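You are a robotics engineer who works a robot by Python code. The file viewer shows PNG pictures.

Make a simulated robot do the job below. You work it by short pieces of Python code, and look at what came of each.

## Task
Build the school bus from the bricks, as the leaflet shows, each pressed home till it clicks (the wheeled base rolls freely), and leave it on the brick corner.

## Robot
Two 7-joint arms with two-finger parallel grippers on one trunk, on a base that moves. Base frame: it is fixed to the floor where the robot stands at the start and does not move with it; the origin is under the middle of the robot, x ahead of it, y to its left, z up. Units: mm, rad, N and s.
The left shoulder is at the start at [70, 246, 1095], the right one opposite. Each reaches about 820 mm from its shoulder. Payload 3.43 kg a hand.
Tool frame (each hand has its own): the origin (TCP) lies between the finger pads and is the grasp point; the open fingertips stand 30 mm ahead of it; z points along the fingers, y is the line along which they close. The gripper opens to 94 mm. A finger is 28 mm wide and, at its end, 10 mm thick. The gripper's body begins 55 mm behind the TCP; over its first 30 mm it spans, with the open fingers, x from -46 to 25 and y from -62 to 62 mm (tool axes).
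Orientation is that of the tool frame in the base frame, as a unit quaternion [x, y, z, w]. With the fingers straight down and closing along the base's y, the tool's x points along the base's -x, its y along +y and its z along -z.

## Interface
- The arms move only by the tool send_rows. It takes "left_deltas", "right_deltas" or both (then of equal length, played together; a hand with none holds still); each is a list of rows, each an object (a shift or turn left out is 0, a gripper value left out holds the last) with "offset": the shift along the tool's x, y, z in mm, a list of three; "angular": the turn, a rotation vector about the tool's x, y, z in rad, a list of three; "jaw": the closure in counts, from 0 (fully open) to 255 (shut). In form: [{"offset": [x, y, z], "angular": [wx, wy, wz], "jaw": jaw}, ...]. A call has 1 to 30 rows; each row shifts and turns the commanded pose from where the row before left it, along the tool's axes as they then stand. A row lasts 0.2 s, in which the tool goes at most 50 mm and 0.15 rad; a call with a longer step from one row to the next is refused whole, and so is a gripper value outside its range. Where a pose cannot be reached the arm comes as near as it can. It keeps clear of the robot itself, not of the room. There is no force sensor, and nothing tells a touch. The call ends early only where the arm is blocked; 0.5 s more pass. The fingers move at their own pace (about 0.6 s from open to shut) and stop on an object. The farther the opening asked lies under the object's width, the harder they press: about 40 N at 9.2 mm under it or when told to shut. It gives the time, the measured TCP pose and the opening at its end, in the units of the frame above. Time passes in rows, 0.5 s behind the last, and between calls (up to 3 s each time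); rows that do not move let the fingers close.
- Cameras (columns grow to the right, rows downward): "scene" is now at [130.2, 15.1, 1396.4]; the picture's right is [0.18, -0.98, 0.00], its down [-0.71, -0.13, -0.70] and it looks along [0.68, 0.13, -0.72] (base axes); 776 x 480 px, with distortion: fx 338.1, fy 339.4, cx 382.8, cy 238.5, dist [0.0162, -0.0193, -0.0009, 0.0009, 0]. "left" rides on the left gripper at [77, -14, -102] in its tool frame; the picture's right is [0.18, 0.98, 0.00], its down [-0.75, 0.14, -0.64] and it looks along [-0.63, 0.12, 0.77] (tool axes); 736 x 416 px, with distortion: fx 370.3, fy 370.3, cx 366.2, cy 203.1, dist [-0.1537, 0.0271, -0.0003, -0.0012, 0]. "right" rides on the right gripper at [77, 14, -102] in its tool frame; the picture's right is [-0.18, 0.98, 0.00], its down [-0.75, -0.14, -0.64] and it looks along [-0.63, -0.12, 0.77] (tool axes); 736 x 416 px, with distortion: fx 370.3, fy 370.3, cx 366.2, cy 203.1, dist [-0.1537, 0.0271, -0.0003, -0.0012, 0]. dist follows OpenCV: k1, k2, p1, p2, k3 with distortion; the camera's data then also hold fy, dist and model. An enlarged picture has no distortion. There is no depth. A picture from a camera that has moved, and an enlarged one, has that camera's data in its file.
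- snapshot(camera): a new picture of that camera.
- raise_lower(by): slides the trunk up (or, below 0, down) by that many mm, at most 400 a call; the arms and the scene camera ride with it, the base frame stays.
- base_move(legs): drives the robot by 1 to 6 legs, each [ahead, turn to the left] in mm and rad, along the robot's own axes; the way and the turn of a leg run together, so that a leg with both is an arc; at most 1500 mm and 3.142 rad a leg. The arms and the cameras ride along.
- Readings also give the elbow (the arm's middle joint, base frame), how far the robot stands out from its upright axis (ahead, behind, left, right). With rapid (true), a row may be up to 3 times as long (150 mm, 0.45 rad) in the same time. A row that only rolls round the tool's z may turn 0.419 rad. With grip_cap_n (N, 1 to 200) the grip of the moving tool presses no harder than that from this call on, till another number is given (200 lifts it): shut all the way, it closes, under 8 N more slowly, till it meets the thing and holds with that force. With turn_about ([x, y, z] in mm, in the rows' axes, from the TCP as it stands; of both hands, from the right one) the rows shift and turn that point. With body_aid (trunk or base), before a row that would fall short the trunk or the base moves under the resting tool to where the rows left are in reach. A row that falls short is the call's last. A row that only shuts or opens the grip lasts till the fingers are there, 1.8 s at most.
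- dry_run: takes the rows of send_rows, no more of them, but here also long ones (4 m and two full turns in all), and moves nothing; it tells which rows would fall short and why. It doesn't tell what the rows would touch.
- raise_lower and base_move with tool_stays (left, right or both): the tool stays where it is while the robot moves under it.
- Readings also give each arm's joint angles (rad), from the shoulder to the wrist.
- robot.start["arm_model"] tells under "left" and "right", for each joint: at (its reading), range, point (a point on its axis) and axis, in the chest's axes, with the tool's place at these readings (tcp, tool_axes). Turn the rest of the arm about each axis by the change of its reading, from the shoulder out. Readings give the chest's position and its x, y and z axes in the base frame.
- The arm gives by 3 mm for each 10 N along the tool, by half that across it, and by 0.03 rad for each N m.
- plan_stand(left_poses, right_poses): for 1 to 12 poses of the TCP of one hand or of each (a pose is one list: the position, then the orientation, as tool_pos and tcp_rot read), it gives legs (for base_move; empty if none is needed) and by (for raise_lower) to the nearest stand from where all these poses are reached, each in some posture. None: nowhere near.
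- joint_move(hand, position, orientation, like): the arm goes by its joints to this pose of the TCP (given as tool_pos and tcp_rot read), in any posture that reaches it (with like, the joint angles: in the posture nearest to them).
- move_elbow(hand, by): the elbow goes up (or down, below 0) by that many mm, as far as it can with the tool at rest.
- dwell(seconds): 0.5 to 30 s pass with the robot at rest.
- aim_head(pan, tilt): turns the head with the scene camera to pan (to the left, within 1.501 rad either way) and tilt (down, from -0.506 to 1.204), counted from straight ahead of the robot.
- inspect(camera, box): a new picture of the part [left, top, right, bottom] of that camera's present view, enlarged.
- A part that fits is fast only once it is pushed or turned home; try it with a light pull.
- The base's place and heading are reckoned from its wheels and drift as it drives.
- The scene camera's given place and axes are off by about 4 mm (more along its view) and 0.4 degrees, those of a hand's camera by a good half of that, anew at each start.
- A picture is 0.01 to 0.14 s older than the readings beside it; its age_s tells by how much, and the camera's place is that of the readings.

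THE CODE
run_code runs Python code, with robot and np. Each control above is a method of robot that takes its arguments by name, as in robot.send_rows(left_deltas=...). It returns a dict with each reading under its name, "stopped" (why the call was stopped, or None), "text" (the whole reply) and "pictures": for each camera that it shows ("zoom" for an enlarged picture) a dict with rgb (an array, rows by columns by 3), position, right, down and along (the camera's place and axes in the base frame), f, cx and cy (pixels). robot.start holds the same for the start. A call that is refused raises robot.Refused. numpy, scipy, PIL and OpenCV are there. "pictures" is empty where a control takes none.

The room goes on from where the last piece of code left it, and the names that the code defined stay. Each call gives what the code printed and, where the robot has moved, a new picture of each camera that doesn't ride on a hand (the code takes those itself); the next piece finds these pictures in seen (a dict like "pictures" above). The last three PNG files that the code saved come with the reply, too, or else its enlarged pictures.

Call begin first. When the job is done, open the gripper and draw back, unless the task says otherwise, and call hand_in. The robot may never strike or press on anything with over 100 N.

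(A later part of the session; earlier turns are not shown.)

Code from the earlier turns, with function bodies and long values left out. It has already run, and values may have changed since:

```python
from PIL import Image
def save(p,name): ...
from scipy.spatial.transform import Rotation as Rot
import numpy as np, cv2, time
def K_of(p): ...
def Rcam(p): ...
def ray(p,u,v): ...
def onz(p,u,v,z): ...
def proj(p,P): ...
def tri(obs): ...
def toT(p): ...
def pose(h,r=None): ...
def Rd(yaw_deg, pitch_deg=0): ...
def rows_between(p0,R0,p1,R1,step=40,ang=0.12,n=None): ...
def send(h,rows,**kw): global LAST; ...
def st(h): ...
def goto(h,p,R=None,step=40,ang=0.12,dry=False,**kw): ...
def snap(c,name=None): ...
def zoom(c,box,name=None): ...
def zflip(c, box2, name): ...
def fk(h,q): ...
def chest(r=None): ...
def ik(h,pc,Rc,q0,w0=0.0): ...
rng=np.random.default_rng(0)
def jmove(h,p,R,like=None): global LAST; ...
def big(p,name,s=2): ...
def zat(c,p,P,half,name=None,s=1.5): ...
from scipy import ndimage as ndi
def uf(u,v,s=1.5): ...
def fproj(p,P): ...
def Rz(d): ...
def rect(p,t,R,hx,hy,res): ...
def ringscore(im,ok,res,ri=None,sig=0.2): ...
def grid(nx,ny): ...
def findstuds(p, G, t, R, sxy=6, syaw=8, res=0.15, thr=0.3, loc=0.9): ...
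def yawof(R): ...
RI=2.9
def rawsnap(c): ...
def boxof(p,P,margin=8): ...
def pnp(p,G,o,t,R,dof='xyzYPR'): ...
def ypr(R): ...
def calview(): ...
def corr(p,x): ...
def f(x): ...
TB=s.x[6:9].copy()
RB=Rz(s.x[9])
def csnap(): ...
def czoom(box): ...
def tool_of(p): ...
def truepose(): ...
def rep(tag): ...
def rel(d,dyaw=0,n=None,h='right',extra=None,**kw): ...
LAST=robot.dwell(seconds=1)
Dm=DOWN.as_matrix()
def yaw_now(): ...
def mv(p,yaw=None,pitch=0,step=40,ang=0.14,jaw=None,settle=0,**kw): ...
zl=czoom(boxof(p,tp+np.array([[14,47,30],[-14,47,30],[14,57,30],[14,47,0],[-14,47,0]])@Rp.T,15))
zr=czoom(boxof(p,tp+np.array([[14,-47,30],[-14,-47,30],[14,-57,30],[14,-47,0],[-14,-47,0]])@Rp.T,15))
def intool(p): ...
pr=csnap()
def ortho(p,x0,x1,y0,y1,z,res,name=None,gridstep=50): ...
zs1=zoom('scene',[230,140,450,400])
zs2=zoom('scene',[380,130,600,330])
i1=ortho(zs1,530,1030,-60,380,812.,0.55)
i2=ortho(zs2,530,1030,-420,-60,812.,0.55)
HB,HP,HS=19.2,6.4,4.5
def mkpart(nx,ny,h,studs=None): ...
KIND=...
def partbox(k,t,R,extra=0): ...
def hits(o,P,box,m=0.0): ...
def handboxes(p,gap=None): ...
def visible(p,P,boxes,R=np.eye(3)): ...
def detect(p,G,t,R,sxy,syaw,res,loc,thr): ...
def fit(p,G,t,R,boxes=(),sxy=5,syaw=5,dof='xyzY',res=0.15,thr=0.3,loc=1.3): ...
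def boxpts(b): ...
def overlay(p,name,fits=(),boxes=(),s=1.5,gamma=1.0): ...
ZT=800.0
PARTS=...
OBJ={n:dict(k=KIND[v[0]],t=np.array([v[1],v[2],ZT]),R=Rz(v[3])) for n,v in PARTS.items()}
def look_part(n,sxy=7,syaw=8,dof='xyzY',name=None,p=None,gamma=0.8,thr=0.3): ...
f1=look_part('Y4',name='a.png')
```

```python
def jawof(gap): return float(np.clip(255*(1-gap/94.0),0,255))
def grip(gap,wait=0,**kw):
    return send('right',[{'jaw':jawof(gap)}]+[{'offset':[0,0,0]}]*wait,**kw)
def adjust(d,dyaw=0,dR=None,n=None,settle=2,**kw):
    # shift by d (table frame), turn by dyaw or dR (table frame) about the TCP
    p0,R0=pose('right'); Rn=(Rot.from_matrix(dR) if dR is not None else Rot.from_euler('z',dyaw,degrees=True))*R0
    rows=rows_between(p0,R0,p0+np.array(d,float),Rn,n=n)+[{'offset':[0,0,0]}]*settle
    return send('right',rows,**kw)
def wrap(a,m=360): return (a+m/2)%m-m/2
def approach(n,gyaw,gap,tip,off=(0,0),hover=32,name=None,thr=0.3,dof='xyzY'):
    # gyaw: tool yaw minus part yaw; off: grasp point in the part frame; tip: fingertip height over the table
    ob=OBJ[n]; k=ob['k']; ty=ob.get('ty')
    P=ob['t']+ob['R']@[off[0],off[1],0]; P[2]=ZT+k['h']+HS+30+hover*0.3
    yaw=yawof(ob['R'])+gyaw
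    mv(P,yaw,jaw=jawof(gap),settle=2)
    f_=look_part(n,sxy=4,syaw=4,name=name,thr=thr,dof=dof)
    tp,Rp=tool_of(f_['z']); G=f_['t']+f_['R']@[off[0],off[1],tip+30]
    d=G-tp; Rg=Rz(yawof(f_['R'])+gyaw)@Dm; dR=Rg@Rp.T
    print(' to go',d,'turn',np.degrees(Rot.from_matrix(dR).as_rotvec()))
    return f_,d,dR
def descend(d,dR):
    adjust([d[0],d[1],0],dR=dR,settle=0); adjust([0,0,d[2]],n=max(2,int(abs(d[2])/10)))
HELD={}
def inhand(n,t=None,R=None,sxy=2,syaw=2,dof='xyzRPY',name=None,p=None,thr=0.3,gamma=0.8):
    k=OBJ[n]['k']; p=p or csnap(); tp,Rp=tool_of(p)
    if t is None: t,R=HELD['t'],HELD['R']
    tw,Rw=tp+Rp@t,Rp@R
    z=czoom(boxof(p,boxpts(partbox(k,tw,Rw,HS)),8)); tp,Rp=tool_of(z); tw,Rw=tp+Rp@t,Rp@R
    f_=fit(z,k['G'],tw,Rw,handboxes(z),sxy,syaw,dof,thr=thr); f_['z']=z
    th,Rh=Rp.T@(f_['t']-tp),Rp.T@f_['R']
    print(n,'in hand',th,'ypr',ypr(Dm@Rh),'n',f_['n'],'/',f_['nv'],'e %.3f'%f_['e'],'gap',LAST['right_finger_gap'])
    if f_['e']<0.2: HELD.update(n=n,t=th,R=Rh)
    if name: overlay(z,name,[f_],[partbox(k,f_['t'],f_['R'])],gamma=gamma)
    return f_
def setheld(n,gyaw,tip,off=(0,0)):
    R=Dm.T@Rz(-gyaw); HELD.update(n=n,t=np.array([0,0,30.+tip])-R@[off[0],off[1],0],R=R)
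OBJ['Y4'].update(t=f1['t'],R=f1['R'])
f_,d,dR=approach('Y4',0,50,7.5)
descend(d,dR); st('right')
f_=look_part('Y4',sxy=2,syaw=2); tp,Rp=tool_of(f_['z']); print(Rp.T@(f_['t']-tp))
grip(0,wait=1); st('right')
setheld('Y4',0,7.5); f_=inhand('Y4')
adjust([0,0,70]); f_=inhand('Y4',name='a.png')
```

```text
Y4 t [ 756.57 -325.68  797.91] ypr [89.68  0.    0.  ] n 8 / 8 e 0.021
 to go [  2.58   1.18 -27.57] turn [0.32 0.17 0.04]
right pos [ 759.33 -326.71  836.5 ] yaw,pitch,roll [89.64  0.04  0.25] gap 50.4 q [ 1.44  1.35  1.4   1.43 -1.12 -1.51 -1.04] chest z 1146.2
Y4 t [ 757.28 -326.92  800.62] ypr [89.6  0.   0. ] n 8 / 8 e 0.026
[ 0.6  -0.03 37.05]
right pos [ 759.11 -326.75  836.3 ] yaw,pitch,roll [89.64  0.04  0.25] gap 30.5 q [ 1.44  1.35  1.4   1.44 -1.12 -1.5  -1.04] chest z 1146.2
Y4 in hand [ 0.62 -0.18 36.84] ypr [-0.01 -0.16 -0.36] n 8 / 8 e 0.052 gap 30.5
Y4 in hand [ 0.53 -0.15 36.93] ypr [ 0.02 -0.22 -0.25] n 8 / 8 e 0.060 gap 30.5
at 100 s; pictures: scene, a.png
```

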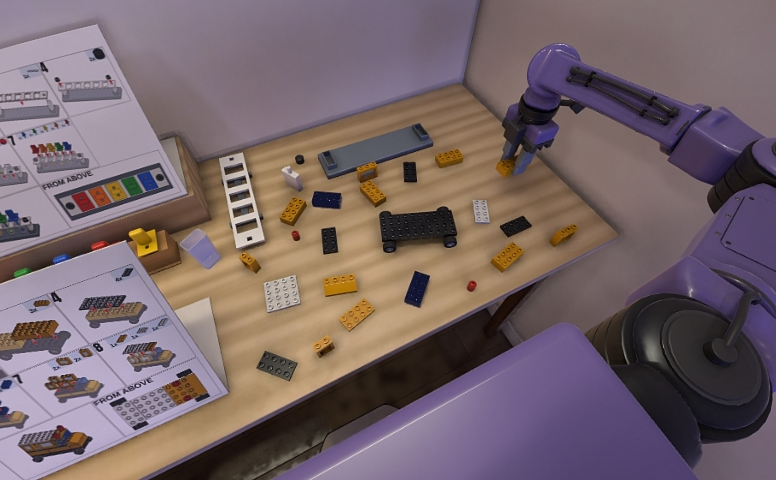

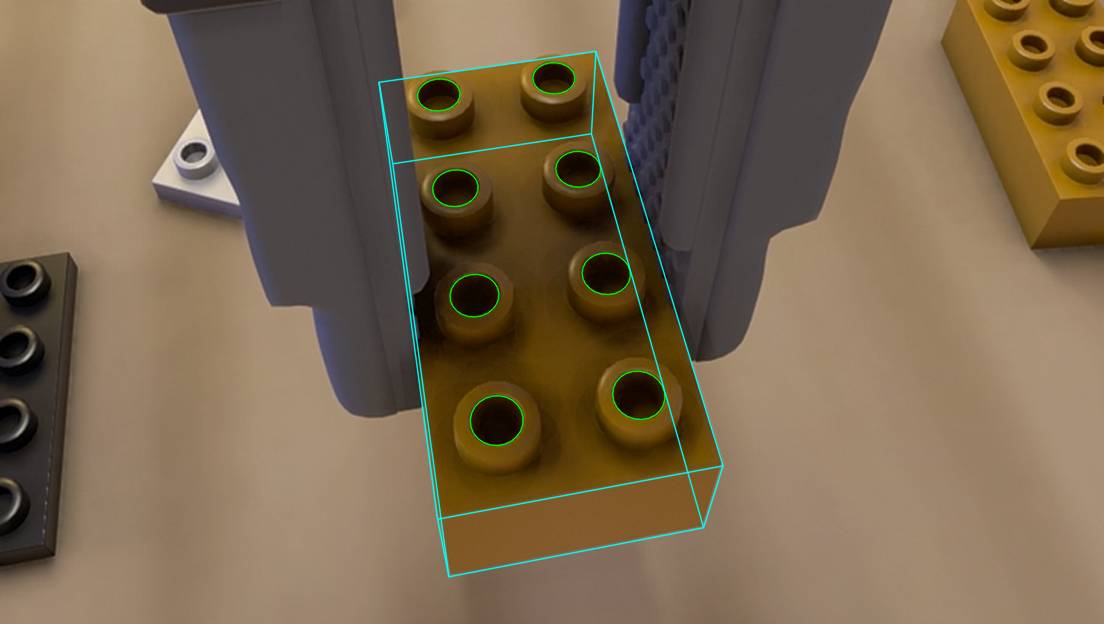

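```python
BUS=dict(t=TB-[0,0,HS],R=Rz(yawof(RB)+90))
PLACED=[]
def slot(i,j,z,rot): return np.array([(i-4.5)*16,(j-1.5)*16,z],float),Rz(rot)
L1,L2,L3,L4=HB,HB+HP,HB+HP+2*HB,HB+2*HP+2*HB
SLOT=dict(B1=slot(1.5,0.5,0,0),B2=slot(1.5,2.5,0,0),B3=slot(5.5,0.5,0,0),B4=slot(5.5,2.5,0,0),B5=slot(8.5,1.5,0,90),
 P1=slot(0.5,1.5,L1,90),P2=slot(3.5,0.5,L1,0),P3=slot(3.5,2.5,L1,0),P4=slot(6.5,1.5,L1,90),S=slot(8.5,1.5,L1,90),
 U1=slot(6.5,1.5,L2,90),U2=slot(6.5,1.5,L2+HB,90),Wa=slot(0.5,0,L2,0),Wb=slot(0.5,3,L2,0),Wc=slot(4,0,L2,0),Wd=slot(4,3,L2,0),
 T1=slot(0.5,1.5,L3,90),T2=slot(3.5,1.5,L3,0),T3=slot(6.5,1.5,L3,90),Ra=slot(7,0,L4,0),Rb=slot(7,3,L4,0))
def bus_studs(skip=()):
    G=[grid(10,4)+[0,0,HS]]+[t+k['G']@R.T for n,k,t,R in PLACED if n not in skip]; G=np.vstack(G); keep=np.ones(len(G),bool)
    for n,k,t,R in PLACED:
        l=(G-t)@R; keep&=~((np.abs(l[:,0])<k['half'][0])&(np.abs(l[:,1])<k['half'][1])&(l[:,2]>0)&(l[:,2]<k['h']))
    return G[keep]
def bus_boxes(): return [partbox(k,BUS['t']+BUS['R']@t,BUS['R']@R) for n,k,t,R in PLACED]
SKIP=set()
def look_bus(sxy=5,syaw=2,dof='xyzY',name=None,p=None,held=True,show=(),quiet=False,gamma=0.7,upd=True):
    p=p or csnap(); G=bus_studs(SKIP)
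    def occ(p):
        B=handboxes(p)+bus_boxes()
        if held and HELD: tp,Rp=tool_of(p); B.append(partbox(OBJ[HELD['n']]['k'],tp+Rp@HELD['t'],Rp@HELD['R'],HS))
        return B
    P=BUS['t']+G@BUS['R'].T; v=visible(p,P,occ(p))
    z=czoom(boxof(p,P[v],18))
    f_=fit(z,G,BUS['t'],BUS['R'],occ(z),sxy,syaw,dof,res=0.17); f_['z']=z
    if not quiet: print('bus',f_['t'],'ypr',ypr(f_['R']),'n',f_['n'],'/',f_['nv'],'e %.3f'%f_['e'])
    if upd and f_['e']<0.2 and f_['n']>=3: BUS.update(t=f_['t'],R=Rz(yawof(f_['R'])))
    if name: overlay(z,name,[f_],[partbox(k,f_['t']+f_['R']@t,f_['R']@R) for k,t,R in show],gamma=gamma)
    return f_
def relpose(sl,fb,fh):
    ts,Rs=SLOT[sl]; e=fb['R'].T@(fh['t']-fb['t'])-ts; a=ypr(fb['R'].T@fh['R']@Rs.T)
    if abs(a[0])>135: a=ypr(fb['R'].T@fh['R']@Rz(180)@Rs.T)
    return e,a
def measure(sl,hdof='xyzRPY',bdof='xyzY',sxy=3,name=None,hname=None,refit=True):
    p=csnap(); n=HELD['n']; k=OBJ[n]['k']
    fb=look_bus(sxy=sxy,p=p,dof=bdof,quiet=True,name=name,show=[(k,)+SLOT[sl]])
    if refit:
        import io,contextlib
        with contextlib.redirect_stdout(io.StringIO()): f2=inhand(n,p=p,dof=hdof,name=hname)
    tp,Rp=tool_of(fb['z']); fh=dict(t=tp+Rp@HELD['t'],R=Rp@HELD['R'])
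    e,a=relpose(sl,fb,fh)
    print(f"{sl} err",e,'ypr',a,f"| bus n {fb['n']}/{fb['nv']} e {fb['e']:.2f}",fb['t'],f"{yawof(fb['R']):.2f}",'| hand',HELD['t'],(f"n {f2['n']} e {f2['e']:.2f}" if refit else ''),'tcp z %.1f'%tp[2])
    return e,a,fb
def over(sl,h,tyaw,high=None):
    # tool pose that puts the held part h above its slot; tyaw: wanted tool yaw (approx.)
    ts,Rs=SLOT[sl]; y0=yawof(BUS['R']@Rs@HELD['R'].T@Dm.T); sym=90 if OBJ[HELD['n']]['k']['nx']==OBJ[HELD['n']]['k']['ny'] else 180
    y=tyaw+wrap(y0-tyaw,sym); Rp=Rz(y)@Dm
    P=BUS['t']+BUS['R']@(ts+[0,0,h])-Rp@HELD['t']
    if high: mv([P[0],P[1],high],y)
    mv(P,y,settle=2)
def align(sl,h,tol=0.4,its=6,level=True,bias=(0,0),**kw):
    for it in range(its):
        e,a,fb=measure(sl,**kw); e=e-[bias[0],bias[1],h]
        if np.abs(e[:2]).max()<tol and abs(a[0])<0.35 and abs(e[2])<1.0: return True
        dRb=Rot.from_euler('ZYX',[a[0],a[1]*level,a[2]*level],degrees=True).inv().as_matrix(); dR=fb['R']@dRb@fb['R'].T
        tp,Rp=tool_of(fb['z']); r_=Rp@HELD['t']
        adjust(-fb['R']@e-(dR@r_-r_),dR=dR)
    return False
over('B1',14,70,high=930); st('right')
e,a,fb=measure('B1',name='a.png',sxy=5)
```

```text
right pos [ 734.87 -131.97  882.  ] yaw,pitch,roll [69.97 -0.17 -0.16] gap 30.5 q [ 1.63  1.27  1.3   1.95 -1.14 -1.63 -0.04] chest z 1142.4
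B1 err [-0.89  0.84 14.37] ypr [ 0.36 -0.56 -0.66] | bus n 4/6 e 0.05 [737.37 -79.52 830.93] 69.52 | hand [ 0.42 -0.25 37.01] n 8 e 0.07 tcp z 882.3
at 103 s; pictures: scene, a.png
```

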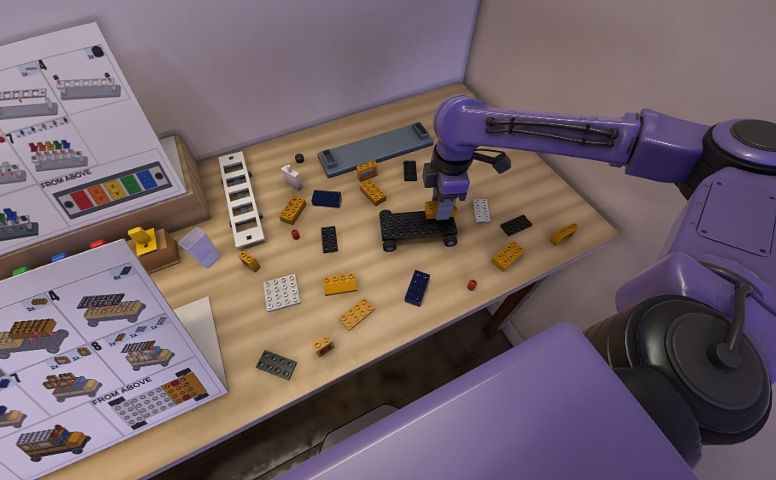

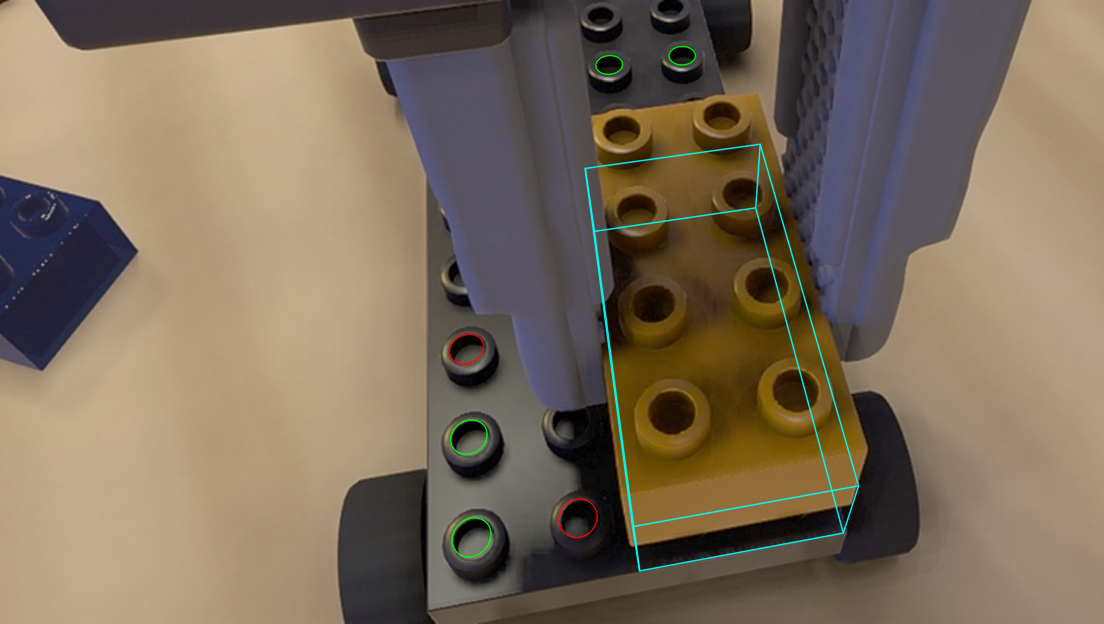

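```python
p=csnap(); Pn=BUS['t']+np.array([[-72,24,4.5],[-72,8,4.5],[-40,24,4.5],[-80,32,0]])@BUS['R'].T
z=czoom(boxof(p,Pn,14)); f_=fit(z,bus_studs(),BUS['t'],BUS['R'],handboxes(z),1,0,'xy')
basebox=lambda t,R:(t+R@[0,0,-3.2],R,np.array([79.9,31.9,3.2]))
overlay(z,'a.png',[dict(fb,o=fb['o'])],[basebox(fb['t'],fb['R'])],s=2,gamma=0.6)
```

```text
at 103 s; pictures: a.png
```

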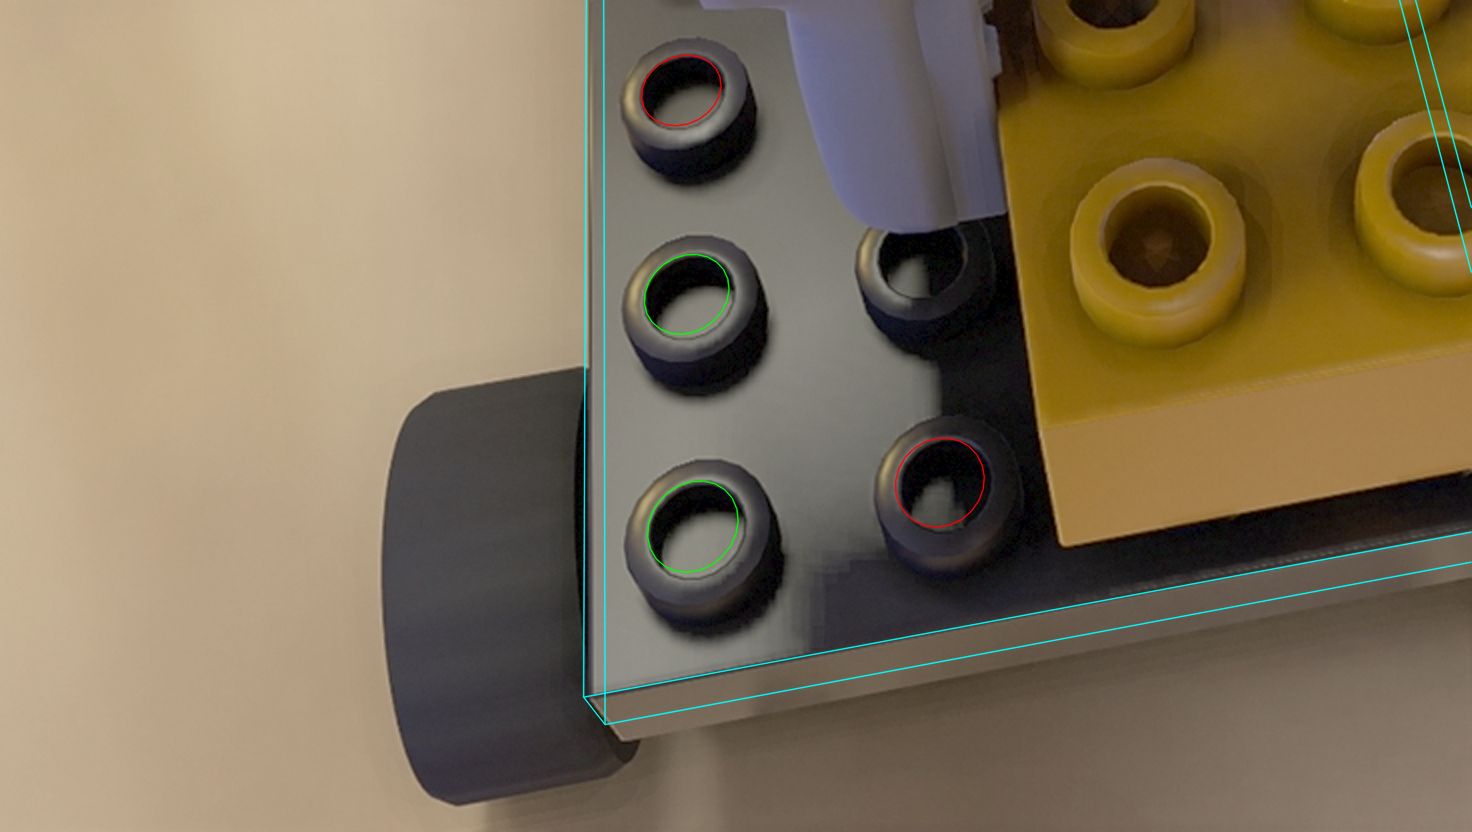

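```python
fh=inhand('Y4'); z=fh['z']
for g in fh['G'][[0,1,4,7]]:
    im,ok,xs,ys=rect(z,fh['t']+fh['R']@g,fh['R'],6,6,0.05)
    sc=[ringscore(im,ok,0.05,ri=r_,sig=0.08)[110:131,110:131].max() for r_ in np.arange(2.7,3.35,0.05)]
    print(np.array(sc))
```

```text
Y4 in hand [ 0.41 -0.21 37.  ] ypr [-0.03 -0.35 -0.37] n 8 / 8 e 0.071 gap 30.5
[0.77 0.79 0.82 0.84 0.83 0.8  0.74 0.64 0.6  0.59 0.56 0.53 0.49]
[0.78 0.8  0.83 0.85 0.85 0.82 0.76 0.66 0.55 0.55 0.54 0.53 0.52]
[0.67 0.73 0.78 0.82 0.84 0.84 0.82 0.78 0.72 0.62 0.51 0.47 0.46]
[0.74 0.8  0.84 0.87 0.88 0.87 0.86 0.83 0.79 0.72 0.65 0.63 0.62]
at 103 s; pictures: 222_zoom.png
```

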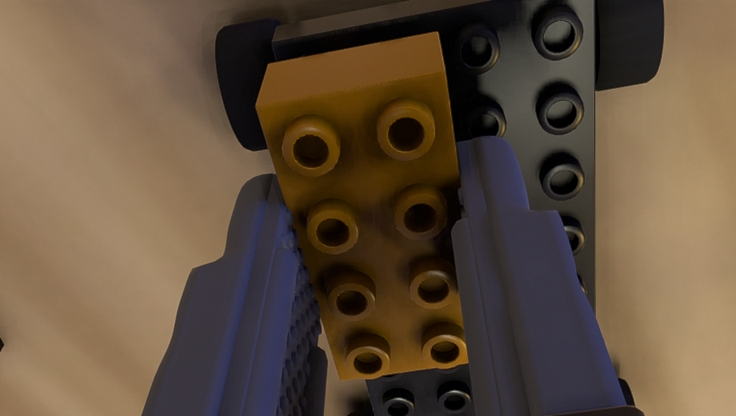

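```python
RI=2.93
ok=align('B1',6.8); print(ok)
if ok:
    for dz in (-3,-3):
        adjust([0,0,dz]); e,a,fb=measure('B1',name='a.png')
```

```text
B1 err [-0.91  0.9  14.49] ypr [ 0.34 -0.57 -0.48] | bus n 4/6 e 0.05 [737.33 -79.52 830.9 ] 69.53 | hand [ 0.45 -0.16 36.92] n 8 e 0.08 tcp z 882.3
B1 err [1.16 0.29 6.09] ypr [-0.22  0.37  0.36] | bus n 3/6 e 0.01 [736.88 -80.02 831.35] 69.51 | hand [ 0.48 -0.11 36.86] n 8 e 0.09 tcp z 874.3
B1 err [ 0.51 -0.4   5.47] ypr [ 0.21 -0.15 -0.37] | bus n 1/4 e 9.00 [738.02 -80.33 831.72] 69.13 | hand [ 0.43 -0.15 36.92] n 8 e 0.08 tcp z 874.1
B1 err [0.26 0.21 7.84] ypr [-0.2  -0.13  0.24] | bus n 3/6 e 0.03 [737.38 -79.32 830.13] 69.49 | hand [ 0.46 -0.13 36.9 ] n 8 e 0.09 tcp z 874.9
B1 err [ 0.25 -0.27  6.58] ypr [ 0.37  0.41 -0.2 ] | bus n 3/5 e 0.04 [736.04 -78.78 830.49] 69.42 | hand [ 0.46 -0.13 36.88] n 8 e 0.09 tcp z 873.9
B1 err [0.73 0.76 6.11] ypr [-0.38 -0.24  0.21] | bus n 3/4 e 0.03 [738.19 -79.88 829.42] 69.62 | hand [ 0.46 -0.12 36.9 ] n 8 e 0.09 tcp z 872.4
False
at 107 s; pictures: scene, 241_zoom.png, 244_zoom.png, 245_zoom.png
```

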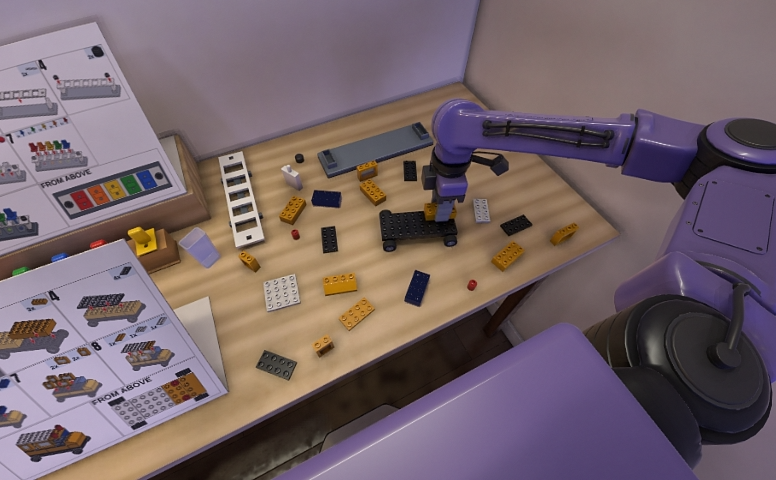

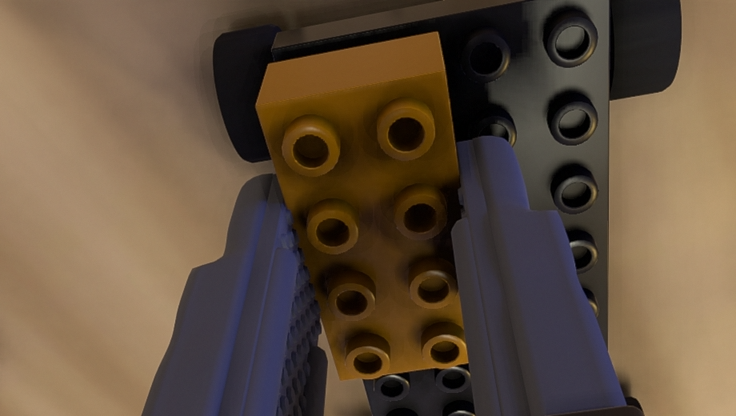

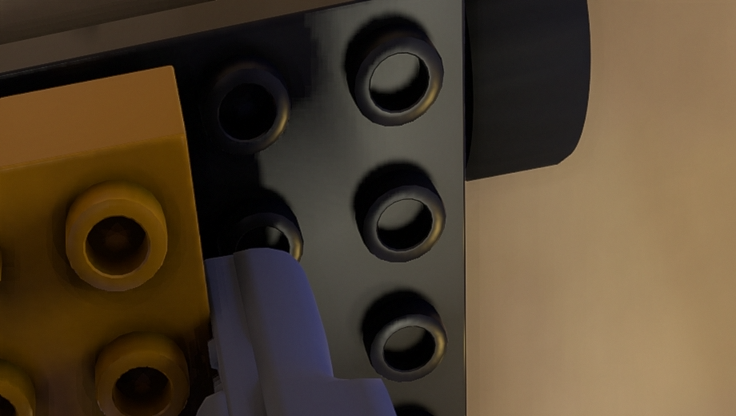

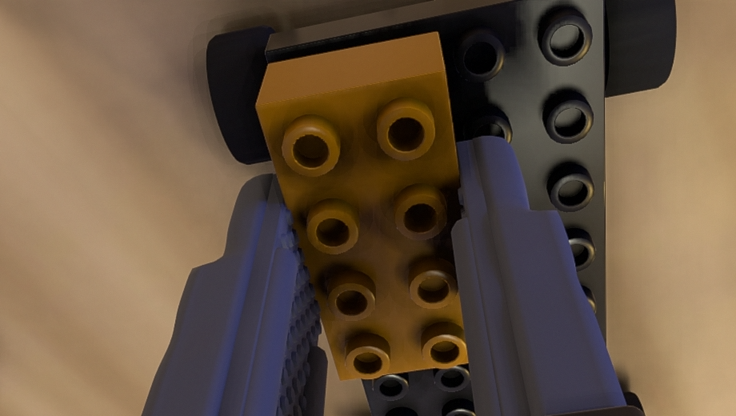

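```python
def seg(a,b,step=1.5,m=1.0):
    a,b=np.array(a,float),np.array(b,float); L=np.linalg.norm(b-a); T=(b-a)/L
    s_=np.arange(m,L-m+1e-6,step); return a+s_[:,None]*T, np.tile(T,(len(s_),1))
def circ(c,r,n=18):
    a=np.arange(n)*2*np.pi/n; return np.array(c)+np.c_[np.cos(a),np.sin(a),0*a]*r, np.c_[-np.sin(a),np.cos(a),0*a]
def cat(L): return np.vstack([l[0] for l in L]),np.vstack([l[1] for l in L])
def boxedges(hx,hy,z0,z1,bottom=True,vert=True):
    c=[(-hx,-hy),(hx,-hy),(hx,hy),(-hx,hy)]; L=[]
    for i in range(4):
        a,b=c[i],c[(i+1)%4]; L.append(seg((*a,z1),(*b,z1)))
        if bottom: L.append(seg((*a,z0),(*b,z0)))
        if vert: L.append(seg((*a,z0),(*a,z1)))
    return cat(L)
for nm,k in KIND.items():
    hx,hy,_=k['half']
    if nm=='slope':
        L=[seg((-hx,hy,HB),(hx,hy,HB)),seg((-hx,-hy,0),(hx,-hy,0)),seg((-hx,hy,0),(hx,hy,0))]
        for s_ in(-1,1): L+=[seg((s_*hx,hy,0),(s_*hx,hy,HB)),seg((s_*hx,-hy,0),(s_*hx,hy,0)),seg((s_*hx,0,HB),(s_*hx,hy,HB))]
        k['E']=cat(L)
    elif nm=='rnd': k['E']=cat([circ((0,0,HB),7.9,30),circ((0,0,0),7.9,30)])
    else: k['E']=boxedges(hx,hy,0,k['h'])
    k['name']=nm
def studboxes(G,t,R): return [(t+R@(g-[0,0,HS/2]),R,np.array([4.6,4.6,HS/2-0.1])) for g in G]
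def shrink(b,m=0.12): return (b[0],b[1],b[2]-m)
def gradmaps(p):
    if '_g' not in p:
        g=np.log(p['rgb'].astype(np.float32)+14)
        p['_g']=(ndi.gaussian_filter(g,(1.0,1.0,0),order=(0,1,0)),ndi.gaussian_filter(g,(1.0,1.0,0),order=(1,0,0)))
    return p['_g']
def edgefit(ps,E,Gs,t,R,own,other,dof='xyzY',ranges=(1.2,0.7,0.4,0.3),prior=None):
    # E: (points,tangents) of body edges, Gs: stud tops, both in the object's frame; own: boxes that hide (object frame), other: boxes (world)
    Pe,Te=E; t=np.array(t,float); ownw=[shrink((t+R@c,R@r_,h)) for c,r_,h in own]; sb=studboxes(Gs,t,R)
    C=cat([circ(g,RI) for g in Gs]) if len(Gs) else (np.zeros((0,3)),np.zeros((0,3)))
    P=np.vstack([Pe,C[0]]); T=np.vstack([Te,C[1]]); W=t+P@R.T; o=ps[0]['position']; v=np.ones(len(P),bool)
    for b in ownw: v&=~hits(o,W,b)
    for b in other: v&=~hits(o,W,b,0.8)
    ne=len(Pe)
    for b in sb: v[:ne]&=~hits(o,W[:ne],b)
    P,T=P[v],T[v]; sel=['xyzRPY'.index(ch) for ch in dof]; c0=P.mean(0); t00,R00=t.copy(),R.copy()
    for rg in ranges:
        A=[];B=[];Wt=[];dbg=[]
        W=t+P@R.T; cw=t+R@c0
        for p in ps:
            H,Wd=p['rgb'].shape[:2]; u=fproj(p,W); tg=fproj(p,W+T@R.T*0.1)-u; tg/=np.linalg.norm(tg,axis=1)[:,None]; nr=np.c_[-tg[:,1],tg[:,0]]
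            sc=np.linalg.norm(cw-o)/p['f']; m=rg/sc+3; ins=(u[:,0]>m)&(u[:,0]<Wd-1-m)&(u[:,1]>m)&(u[:,1]<H-1-m)
            if not ins.any(): dbg.append((np.zeros((0,2)),np.zeros(0,bool),P[:0])); continue
            u,tg,nr,Wi=u[ins],tg[ins],nr[ins],W[ins]; ss=np.linspace(-1,1,2*int(rg/sc*2)+5)*(rg/sc+1); gx,gy=gradmaps(p); acc=0
            for l in(-1.5,0,1.5):
                q=(u[:,None]+ss[None,:,None]*nr[:,None]+l*tg[:,None]).astype(np.float32)
                acc=acc+cv2.remap(gx,q[...,0],q[...,1],cv2.INTER_LINEAR)*nr[:,0,None,None]+cv2.remap(gy,q[...,0],q[...,1],cv2.INTER_LINEAR)*nr[:,1,None,None]
            mg=np.linalg.norm(acc,axis=2)/3; pk=np.zeros_like(mg); pk[:,1:-1]=np.where((mg[:,1:-1]>=mg[:,:-2])&(mg[:,1:-1]>mg[:,2:]),mg[:,1:-1],0)
            j=(np.sqrt(pk)*np.exp(-0.5*(ss*sc/rg/0.9)**2)).argmax(1); ii=np.arange(len(j)); st_=pk[ii,j]; good=st_>0.018; j=np.clip(j,1,len(ss)-2)
            a_,b_,c_=mg[ii,j-1],mg[ii,j],mg[ii,j+1]; dd=(ss[j]+np.clip(0.5*(a_-c_)/(a_-2*b_+c_-1e-9),-1,1)*(ss[1]-ss[0]))*sc
            J=np.zeros((len(u),6))
            for a in range(3):
                ev=np.eye(3)[a]; J[:,a]=((fproj(p,Wi+ev*0.05)-u)*nr).sum(1)*sc/0.05; J[:,3+a]=((fproj(p,Wi+np.cross(ev,Wi-cw)*0.001)-u)*nr).sum(1)*sc/0.001
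            A.append(J[good][:,sel]); B.append(dd[good]); Wt.append((st_/(st_+0.04))[good]); dbg.append((u+nr*(dd/sc)[:,None],good,P[ins]))
        A=np.vstack(A);B=np.concatenate(B);Wt=np.concatenate(Wt); x=np.zeros(len(sel)); reg=np.diag(np.array([.02,.02,.02,50,50,50])[sel])
        for it in range(8):
            w=Wt/(1+((B-A@x)/(max(rg*0.3,0.08)))**2); Hs=A.T@(A*w[:,None])+reg; x=np.linalg.solve(Hs,A.T@(w*B))
        v6=np.zeros(6); v6[sel]=x; dR=Rot.from_rotvec(v6[3:]).as_matrix(); R=dR@R; t=cw+v6[:3]-R@c0
    r_=B-A@x; inl=np.abs(r_)<0.15
    return dict(t=t,R=R,n=int(inl.sum()),nv=int(sum(len(d[1]) for d in dbg)),e=float(np.sqrt(np.mean(r_[inl]**2))) if inl.any() else 9,dbg=dbg,ps=ps,P=P,sd=np.sqrt(np.diag(np.linalg.inv(Hs)))*0.3)
def eoverlay(f_,name,i=0,s=1.5,gamma=0.7,boxes=(),flip=True):
    p=f_['ps'][i]; im=(255*(p['rgb']/255.)**gamma).astype(np.uint8); im=cv2.resize(im,None,fx=s,fy=s,interpolation=cv2.INTER_CUBIC)
    px=lambda uv: np.round(((uv+0.5)*s-0.5)*16).astype(np.int32)
    for q in px(fproj(p,f_['t']+f_['P']@f_['R'].T)): cv2.circle(im,(int(q[0]),int(q[1])),14,(0,255,0),-1,cv2.LINE_AA,4)
    for b in boxes:
        q=px(fproj(p,boxpts(b)))
        for i_ in range(8):
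            for d in(1,2,4):
                if not i_&d: cv2.line(im,tuple(int(v) for v in q[i_]),tuple(int(v) for v in q[i_|d]),(0,255,255),1,cv2.LINE_AA,4)
    Image.fromarray(im[::-1,::-1] if flip else im).save(name)
def ownbox(k,t=np.zeros(3),R=np.eye(3)):
    if k['name']=='slope': return [(t+R@[0,8,HB/2],R,np.array([31.9,7.9,HB/2])),(t+R@[0,-8,2],R,np.array([31.9,7.9,2.])),(t+R@[0,-4,6],R,np.array([31.9,4,5.]))]
    if k['name']=='rnd': return [(t+R@[0,0,HB/2],R@Rz(a),np.array([7.6,2.0,HB/2])) for a in (0,30,60,90,120,150)]
    return [partbox(k,t,R)]
def busmodel():
    L=[boxedges(79.9,31.9,-9,0,False,False)]; own=[(np.array([0,0,-4.8]),np.eye(3),np.array([79.9,31.9,4.8]))]
    for n,k,t,R in PLACED:
        own+=ownbox(k,t,R)
        if n not in SKIP: L.append((t+k['E'][0]@R.T,k['E'][1]@R.T))
    return cat(L),bus_studs(SKIP),own
def heldbox(p,extra=HS):
    tp,Rp=tool_of(p); return partbox(OBJ[HELD['n']]['k'],tp+Rp@HELD['t'],Rp@HELD['R'],extra)
def look_bus(sxy=3,syaw=1.5,dof='xyzY',name=None,p=None,held=True,show=(),quiet=False,gamma=0.7,upd=True):
    p=p or csnap(); E,G,own=busmodel(); oth=lambda p: handboxes(p)+([heldbox(p)] if held and HELD else [])
    P=BUS['t']+np.vstack([G,E[0]])@BUS['R'].T; v=visible(p,P,oth(p))
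    z=czoom(boxof(p,P[v],8)); t,R=BUS['t'],BUS['R']
    f0=fit(z,G,t,R,oth(z)+bus_boxes(),sxy,syaw,'xyY',res=0.2,loc=1.5) if sxy>0 else dict(n=0)
    starts=[(t,R)]+([(f0['t'],f0['R'])] if f0['n']>=2 else [])
    f_=max([edgefit([z],E,G,t_,R_,own,oth(z),dof,ranges=(2.0,1.2,0.7,0.4,0.3)) for t_,R_ in starts],key=lambda f:f['n']); f_['z']=z
    if not quiet: print('bus',f_['t'],'ypr',ypr(f_['R']),'n',f_['n'],'/',f_['nv'],'e %.3f'%f_['e'],'sd',f_['sd'][:3])
    if upd and f_['n']>0.3*f_['nv']: BUS.update(t=f_['t'],R=Rz(yawof(f_['R'])))
    if name: eoverlay(f_,name,boxes=[partbox(k,f_['t']+f_['R']@t,f_['R']@R) for k,t,R in show],gamma=gamma)
    return f_
for i in range(3):
    BUS['t']=BUS['t']+rng.normal(0,0.8,3); t0=time.time(); fb=look_bus(name='a.png'); print(time.time()-t0)
e,a,fb=measure('B1',name='a.png')
```

```text
bus [738.35 -78.   829.22] ypr [69.92  0.    0.  ] n 151 / 187 e 0.079 sd [0.04 0.1  0.21]
4.7314348220825195
bus [738.35 -78.   829.18] ypr [69.93  0.    0.  ] n 153 / 187 e 0.078 sd [0.04 0.1  0.21]
4.738816022872925
bus [738.35 -78.26 829.52] ypr [69.88  0.    0.  ] n 127 / 159 e 0.069 sd [0.04 0.11 0.22]
4.112373352050781
B1 err [-0.75 -0.31  7.22] ypr [-0.02 -0.16 -0.26] | bus n 152/187 e 0.08 [738.36 -78.02 829.22] 69.91 | hand [ 0.47 -0.14 36.89] n 8 e 0.08 tcp z 873.3
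at 107 s; pictures: a.png
```

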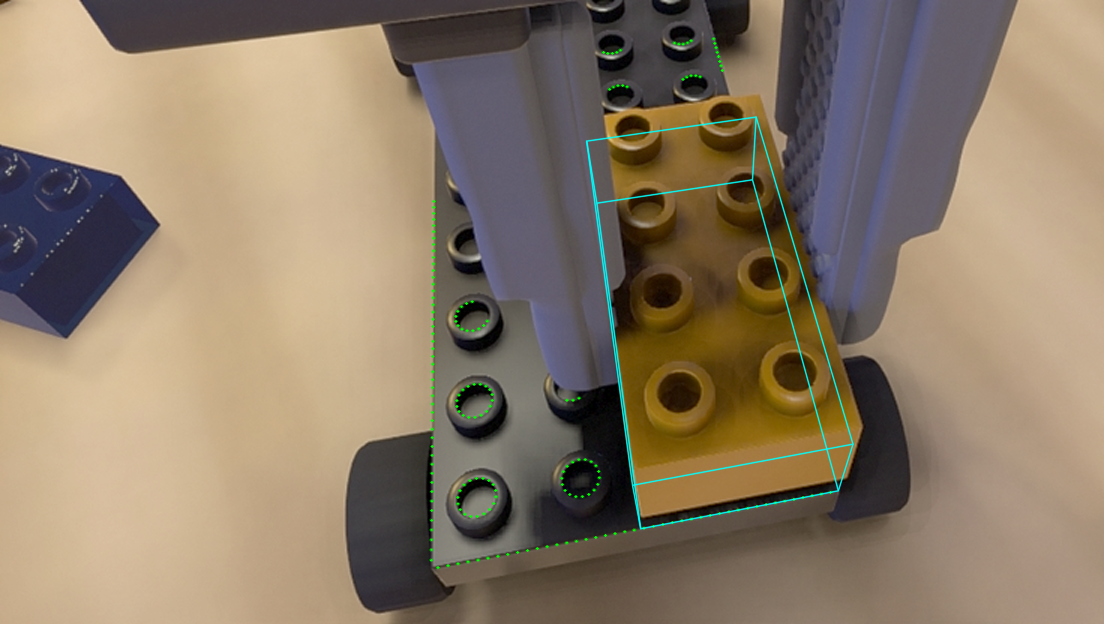

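```python
def align(sl,h,tol=0.4,its=6,level=True,bias=(0,0),atol=0.55,**kw):
    for it in range(its):
        e,a,fb=measure(sl,**kw); e=e-[bias[0],bias[1],h]
        turn=abs(a[0])>atol or (level and np.abs(a[1:]).max()>0.9)
        if np.abs(e[:2]).max()<tol and not turn and abs(e[2])<1.2: return True
        if it==its-1: return np.abs(e[:2]).max()<tol*1.7 and abs(a[0])<atol*1.5
        if turn:
            dRb=Rot.from_euler('ZYX',[a[0],a[1]*level,a[2]*level],degrees=True).inv().as_matrix(); dR=fb['R']@dRb@fb['R'].T
            tp,Rp=tool_of(fb['z']); r_=Rp@HELD['t']; adjust(-fb['R']@e-(dR@r_-r_),dR=dR)
        else: adjust(-fb['R']@e)
        kw['refit']=False
ok=align('B1',6.8,sxy=0); print(ok)
if ok:
    for dz in (-3,-3):
        adjust([0,0,dz]); e,a,fb=measure('B1',name='a.png',sxy=0)
```

```text
B1 err [-0.76 -0.32  7.21] ypr [-0.03 -0.16 -0.25] | bus n 145/185 e 0.07 [738.35 -78.01 829.23] 69.92 | hand [ 0.47 -0.14 36.89] n 8 e 0.08 tcp z 873.3
B1 err [ 0.42 -0.68  7.64] ypr [-0.03 -0.12 -0.25] | bus n 150/183 e 0.08 [737.   -79.32 829.94] 69.81 | hand [ 0.47 -0.14 36.89]  tcp z 874.5
B1 err [0.48 0.17 6.28] ypr [-0.02 -0.09 -0.36] | bus n 143/182 e 0.08 [736.45 -80.36 830.71] 69.81 | hand [ 0.47 -0.14 36.89]  tcp z 873.9
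B1 err [-0.59 -0.63  7.15] ypr [-0.03 -0.16 -0.22] | bus n 164/199 e 0.08 [737.19 -79.48 829.58] 69.76 | hand [ 0.47 -0.14 36.89]  tcp z 873.6
B1 err [0.59 0.08 6.2 ] ypr [ 0.03 -0.07 -0.18] | bus n 154/197 e 0.08 [737.79 -78.73 830.4 ] 69.78 | hand [ 0.47 -0.14 36.89]  tcp z 873.5
B1 err [-0.09  0.25  6.45] ypr [ 0.1  -0.11 -0.19] | bus n 128/154 e 0.07 [737.   -79.85 830.11] 69.70 | hand [ 0.47 -0.14 36.89]  tcp z 873.5
True
B1 err [-0.1  -0.09  4.02] ypr [ 0.01 -0.16 -0.3 ] | bus n 135/183 e 0.07 [737.27 -79.97 830.7 ] 69.70 | hand [ 0.45 -0.14 36.91] n 8 e 0.09 tcp z 871.6
B1 err [ 0.09 -0.11  3.67] ypr [ 0.06 -0.22 -0.35] | bus n 147/177 e 0.08 [738.13 -80.51 830.83] 69.66 | hand [ 0.45 -0.15 36.9 ] n 8 e 0.08 tcp z 871.4
at 112 s; pictures: scene, a.png
```

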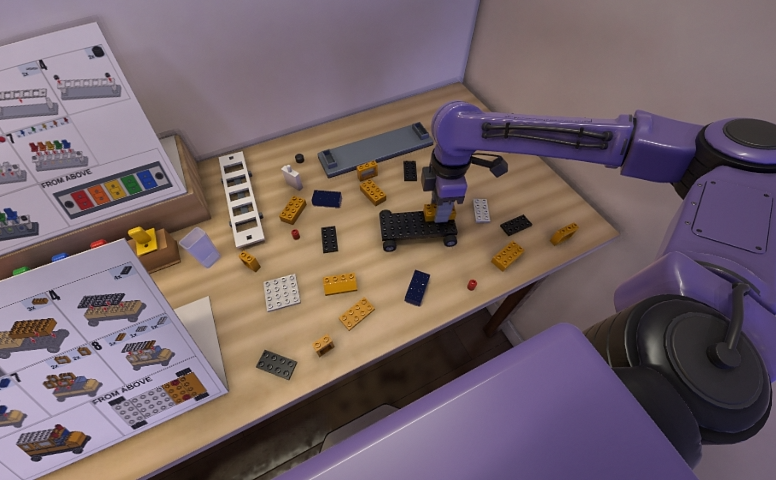

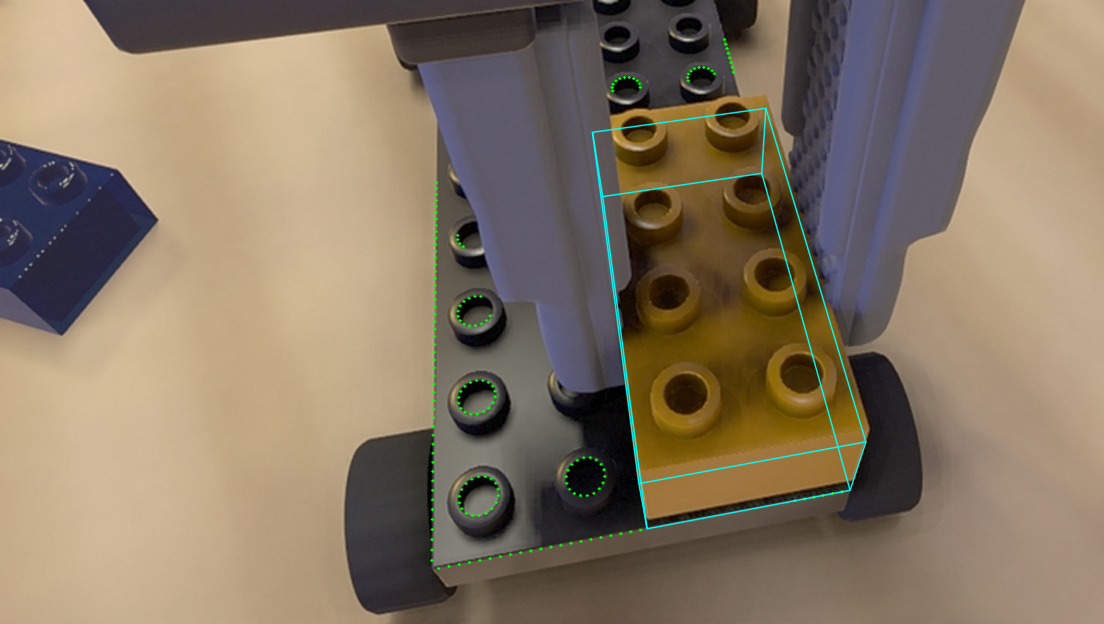

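```python
for i in range(6):
    adjust([0,0,-2]); e,a,fb=measure('B1',name='a.png',sxy=0); print(i,LAST['right_tool_pos'][2],LAST['stopped'])
    if e[2]<0.7 or LAST['stopped']: break
```

```text
B1 err [-2.    1.24  9.46] ypr [-0.02 -0.29 -0.39] | bus n 68/180 e 0.07 [738.2  -76.34 823.76] 69.73 | hand [ 0.45 -0.14 36.9 ] n 8 e 0.08 tcp z 870.1
0 871.0 None
B1 err [-2.64  0.95 11.44] ypr [ 0.49 -0.32 -0.48] | bus n 68/177 e 0.08 [738.77 -75.33 821.66] 69.22 | hand [ 0.46 -0.14 36.9 ] n 8 e 0.08 tcp z 870.0
1 870.9 None
B1 err [-2.15  0.09 11.  ] ypr [ 1.11 -0.27 -0.61] | bus n 52/161 e 0.08 [738.87 -77.06 823.59] 68.62 | hand [ 0.47 -0.14 36.89] n 8 e 0.08 tcp z 871.5
2 870.8 None
B1 err [-1.97 -0.08 10.65] ypr [ 1.26 -0.29 -0.64] | bus n 48/175 e 0.08 [738.78 -77.23 823.78] 68.48 | hand [ 0.47 -0.13 36.88] n 8 e 0.08 tcp z 871.3
3 870.7 None
B1 err [-2.2  -0.08  8.12] ypr [ 1.22 -0.1  -0.82] | bus n 46/158 e 0.07 [738.89 -77.53 824.42] 68.50 | hand [ 0.64 -0.14 36.69] n 7 e 0.06 tcp z 869.2
4 868.7 None
B1 err [-1.79 -0.35  7.55] ypr [ 1.39 -0.27 -0.82] | bus n 44/158 e 0.07 [738.85 -77.43 824.73] 68.35 | hand [ 0.4  -0.19 36.96] n 8 e 0.08 tcp z 869.2
5 868.7 None
at 117 s; pictures: scene, a.png
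```

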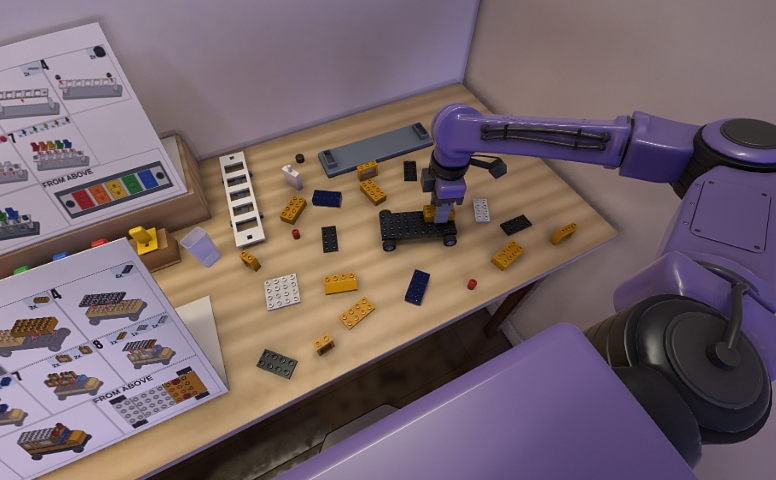

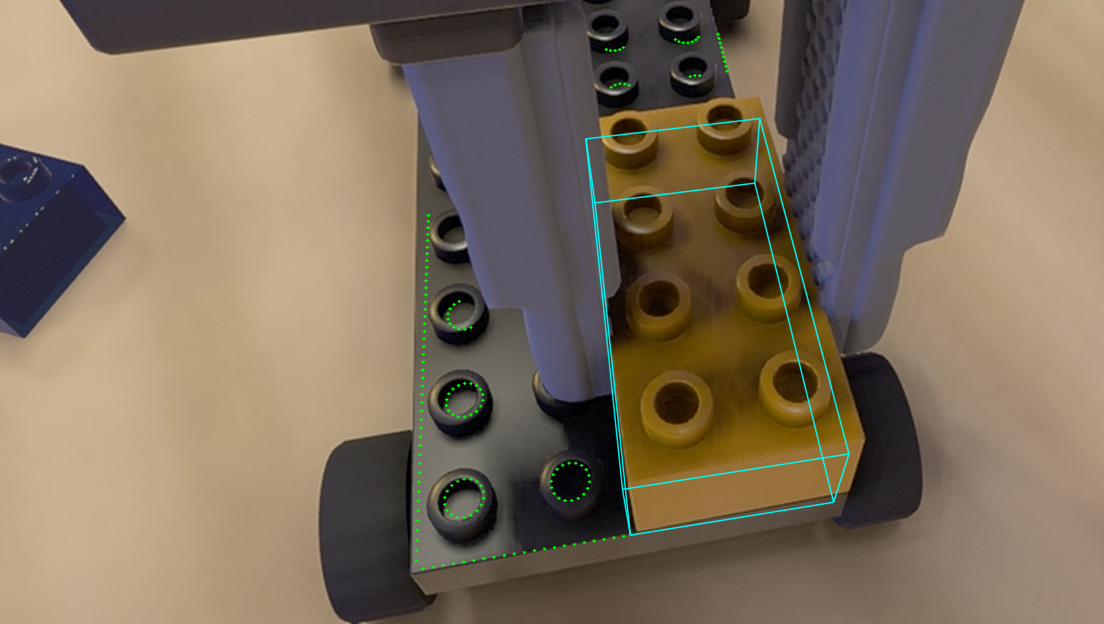

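```python
adjust([0,0,9]); print(LAST['right_tool_pos'])
def vispts(p,E,Gs,t,R,own,other):
    Pe,Te=E; ownw=[shrink((t+R@c,R@r_,h)) for c,r_,h in own]; sb=studboxes(Gs,t,R)
    C=cat([circ(g,RI) for g in Gs]) if len(Gs) else (np.zeros((0,3)),np.zeros((0,3)))
    P=np.vstack([Pe,C[0]]); T=np.vstack([Te,C[1]]); W=t+P@R.T; o=p['position']; v=np.ones(len(P),bool)
    for b in ownw: v&=~hits(o,W,b)
    for b in other: v&=~hits(o,W,b,0.8)
    for b in sb: v[:len(Pe)]&=~hits(o,W[:len(Pe)],b)
    u=fproj(p,W); H,Wd=p['rgb'].shape[:2]; v&=(u[:,0]>0)&(u[:,0]<Wd)&(u[:,1]>0)&(u[:,1]<H)
    return P[v],T[v]
def coarse(p,P,T,t,R,sxy,syaw,step=0.35,top=3):
    if len(P)>500: ii=np.linspace(0,len(P)-1,500).astype(int); P,T=P[ii],T[ii]
    sc=np.linalg.norm(t+R@P.mean(0)-p['position'])/p['f']; sg=max(1.0,0.2/sc)
    g=np.log(p['rgb'].astype(np.float32)+14); gx=ndi.gaussian_filter(g,(sg,sg,0),order=(0,1,0))*sg; gy=ndi.gaussian_filter(g,(sg,sg,0),order=(1,0,0))*sg
    Jxx,Jxy,Jyy=(gx*gx).sum(2),(gx*gy).sum(2),(gy*gy).sum(2); nm=Jxx+Jyy+0.05**2; M=np.dstack([(Jxx-Jyy)/nm,2*Jxy/nm,(Jxx+Jyy)/nm]).astype(np.float32)
    c0=P.mean(0); rad=np.linalg.norm((P-c0)[:,:2],axis=1).max(); d=np.arange(-sxy,sxy+1e-6,step); D=np.array([[a,b,0] for a in d for b in d]); res=[]
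    da=np.degrees(0.6/rad); na=int(syaw/da)
    for a in np.arange(-na,na+1)*da:
        Ra=R@Rz(a); ta=t+R@c0-Ra@c0; W=ta+P@Ra.T; u=fproj(p,W); tg=fproj(p,W+T@Ra.T*0.1)-u; th=np.arctan2(tg[:,0],-tg[:,1])
        jx=fproj(p,W+R[:,0])-u; jy=fproj(p,W+R[:,1])-u
        q=(u[None]+D[:,0,None,None]*jx[None]+D[:,1,None,None]*jy[None]).astype(np.float32); m=cv2.remap(M,q[...,0],q[...,1],cv2.INTER_LINEAR)
        s_=(m[...,0]*np.cos(2*th)+m[...,1]*np.sin(2*th)+0.3*m[...,2]).mean(1); j=s_.argmax(); res.append((s_[j],ta+R@D[j],Ra))
    res.sort(key=lambda r:-r[0]); return res[:top]
ZB=830.8
def look_bus(sxy=3.5,syaw=1.0,dof='xyzY',name=None,p=None,held=True,show=(),quiet=False,gamma=0.7,upd=True):
    p=p or csnap(); E,G,own=busmodel(); oth=lambda p: handboxes(p)+([heldbox(p)] if held and HELD else [])
    t,R=BUS['t'].copy(),BUS['R']; t[2]=ZB; sxy=max(sxy,3.5)
    P,T=vispts(p,E,G,t,R,own,oth(p)); z=czoom(boxof(p,t+P@R.T,10))
    st_=coarse(z,P,T,t,R,sxy,syaw,top=2)
    f_=max([edgefit([z],E,G,t_,R_,own,oth(z),dof,ranges=(0.9,0.6,0.4,0.3)) for _,t_,R_ in st_],key=lambda f:f['n']); f_['z']=z
    if not quiet: print('bus',f_['t'],'ypr',ypr(f_['R']),'n',f_['n'],'/',f_['nv'],'e %.3f'%f_['e'],'sd',f_['sd'][:3])
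    f_['good']=f_['n']>0.45*f_['nv'] and abs(f_['t'][2]-ZB)<3
    if not f_['good']: print('  ** poor bus fit')
    if upd and f_['good']: BUS.update(t=f_['t'],R=Rz(yawof(f_['R'])))
    if name: eoverlay(f_,name,boxes=[partbox(k,f_['t']+f_['R']@t,f_['R']@R) for k,t,R in show],gamma=gamma)
    return f_
BUS.update(t=np.array([737.3,-80,830.8]),R=Rz(69.7))
t0=time.time(); e,a,fb=measure('B1',name='a.png'); print(time.time()-t0)
```

```text
[742.2, 99.9, 867.9]
B1 err [-0.18 -0.16  0.79] ypr [ 0.04 -0.07 -0.57] | bus n 144/178 e 0.07 [736.52 -79.21 830.18] 69.56 | hand [ 0.64 -0.13 36.68] n 7 e 0.06 tcp z 867.6
6.232115983963013
at 117 s; pictures: scene, a.png
```

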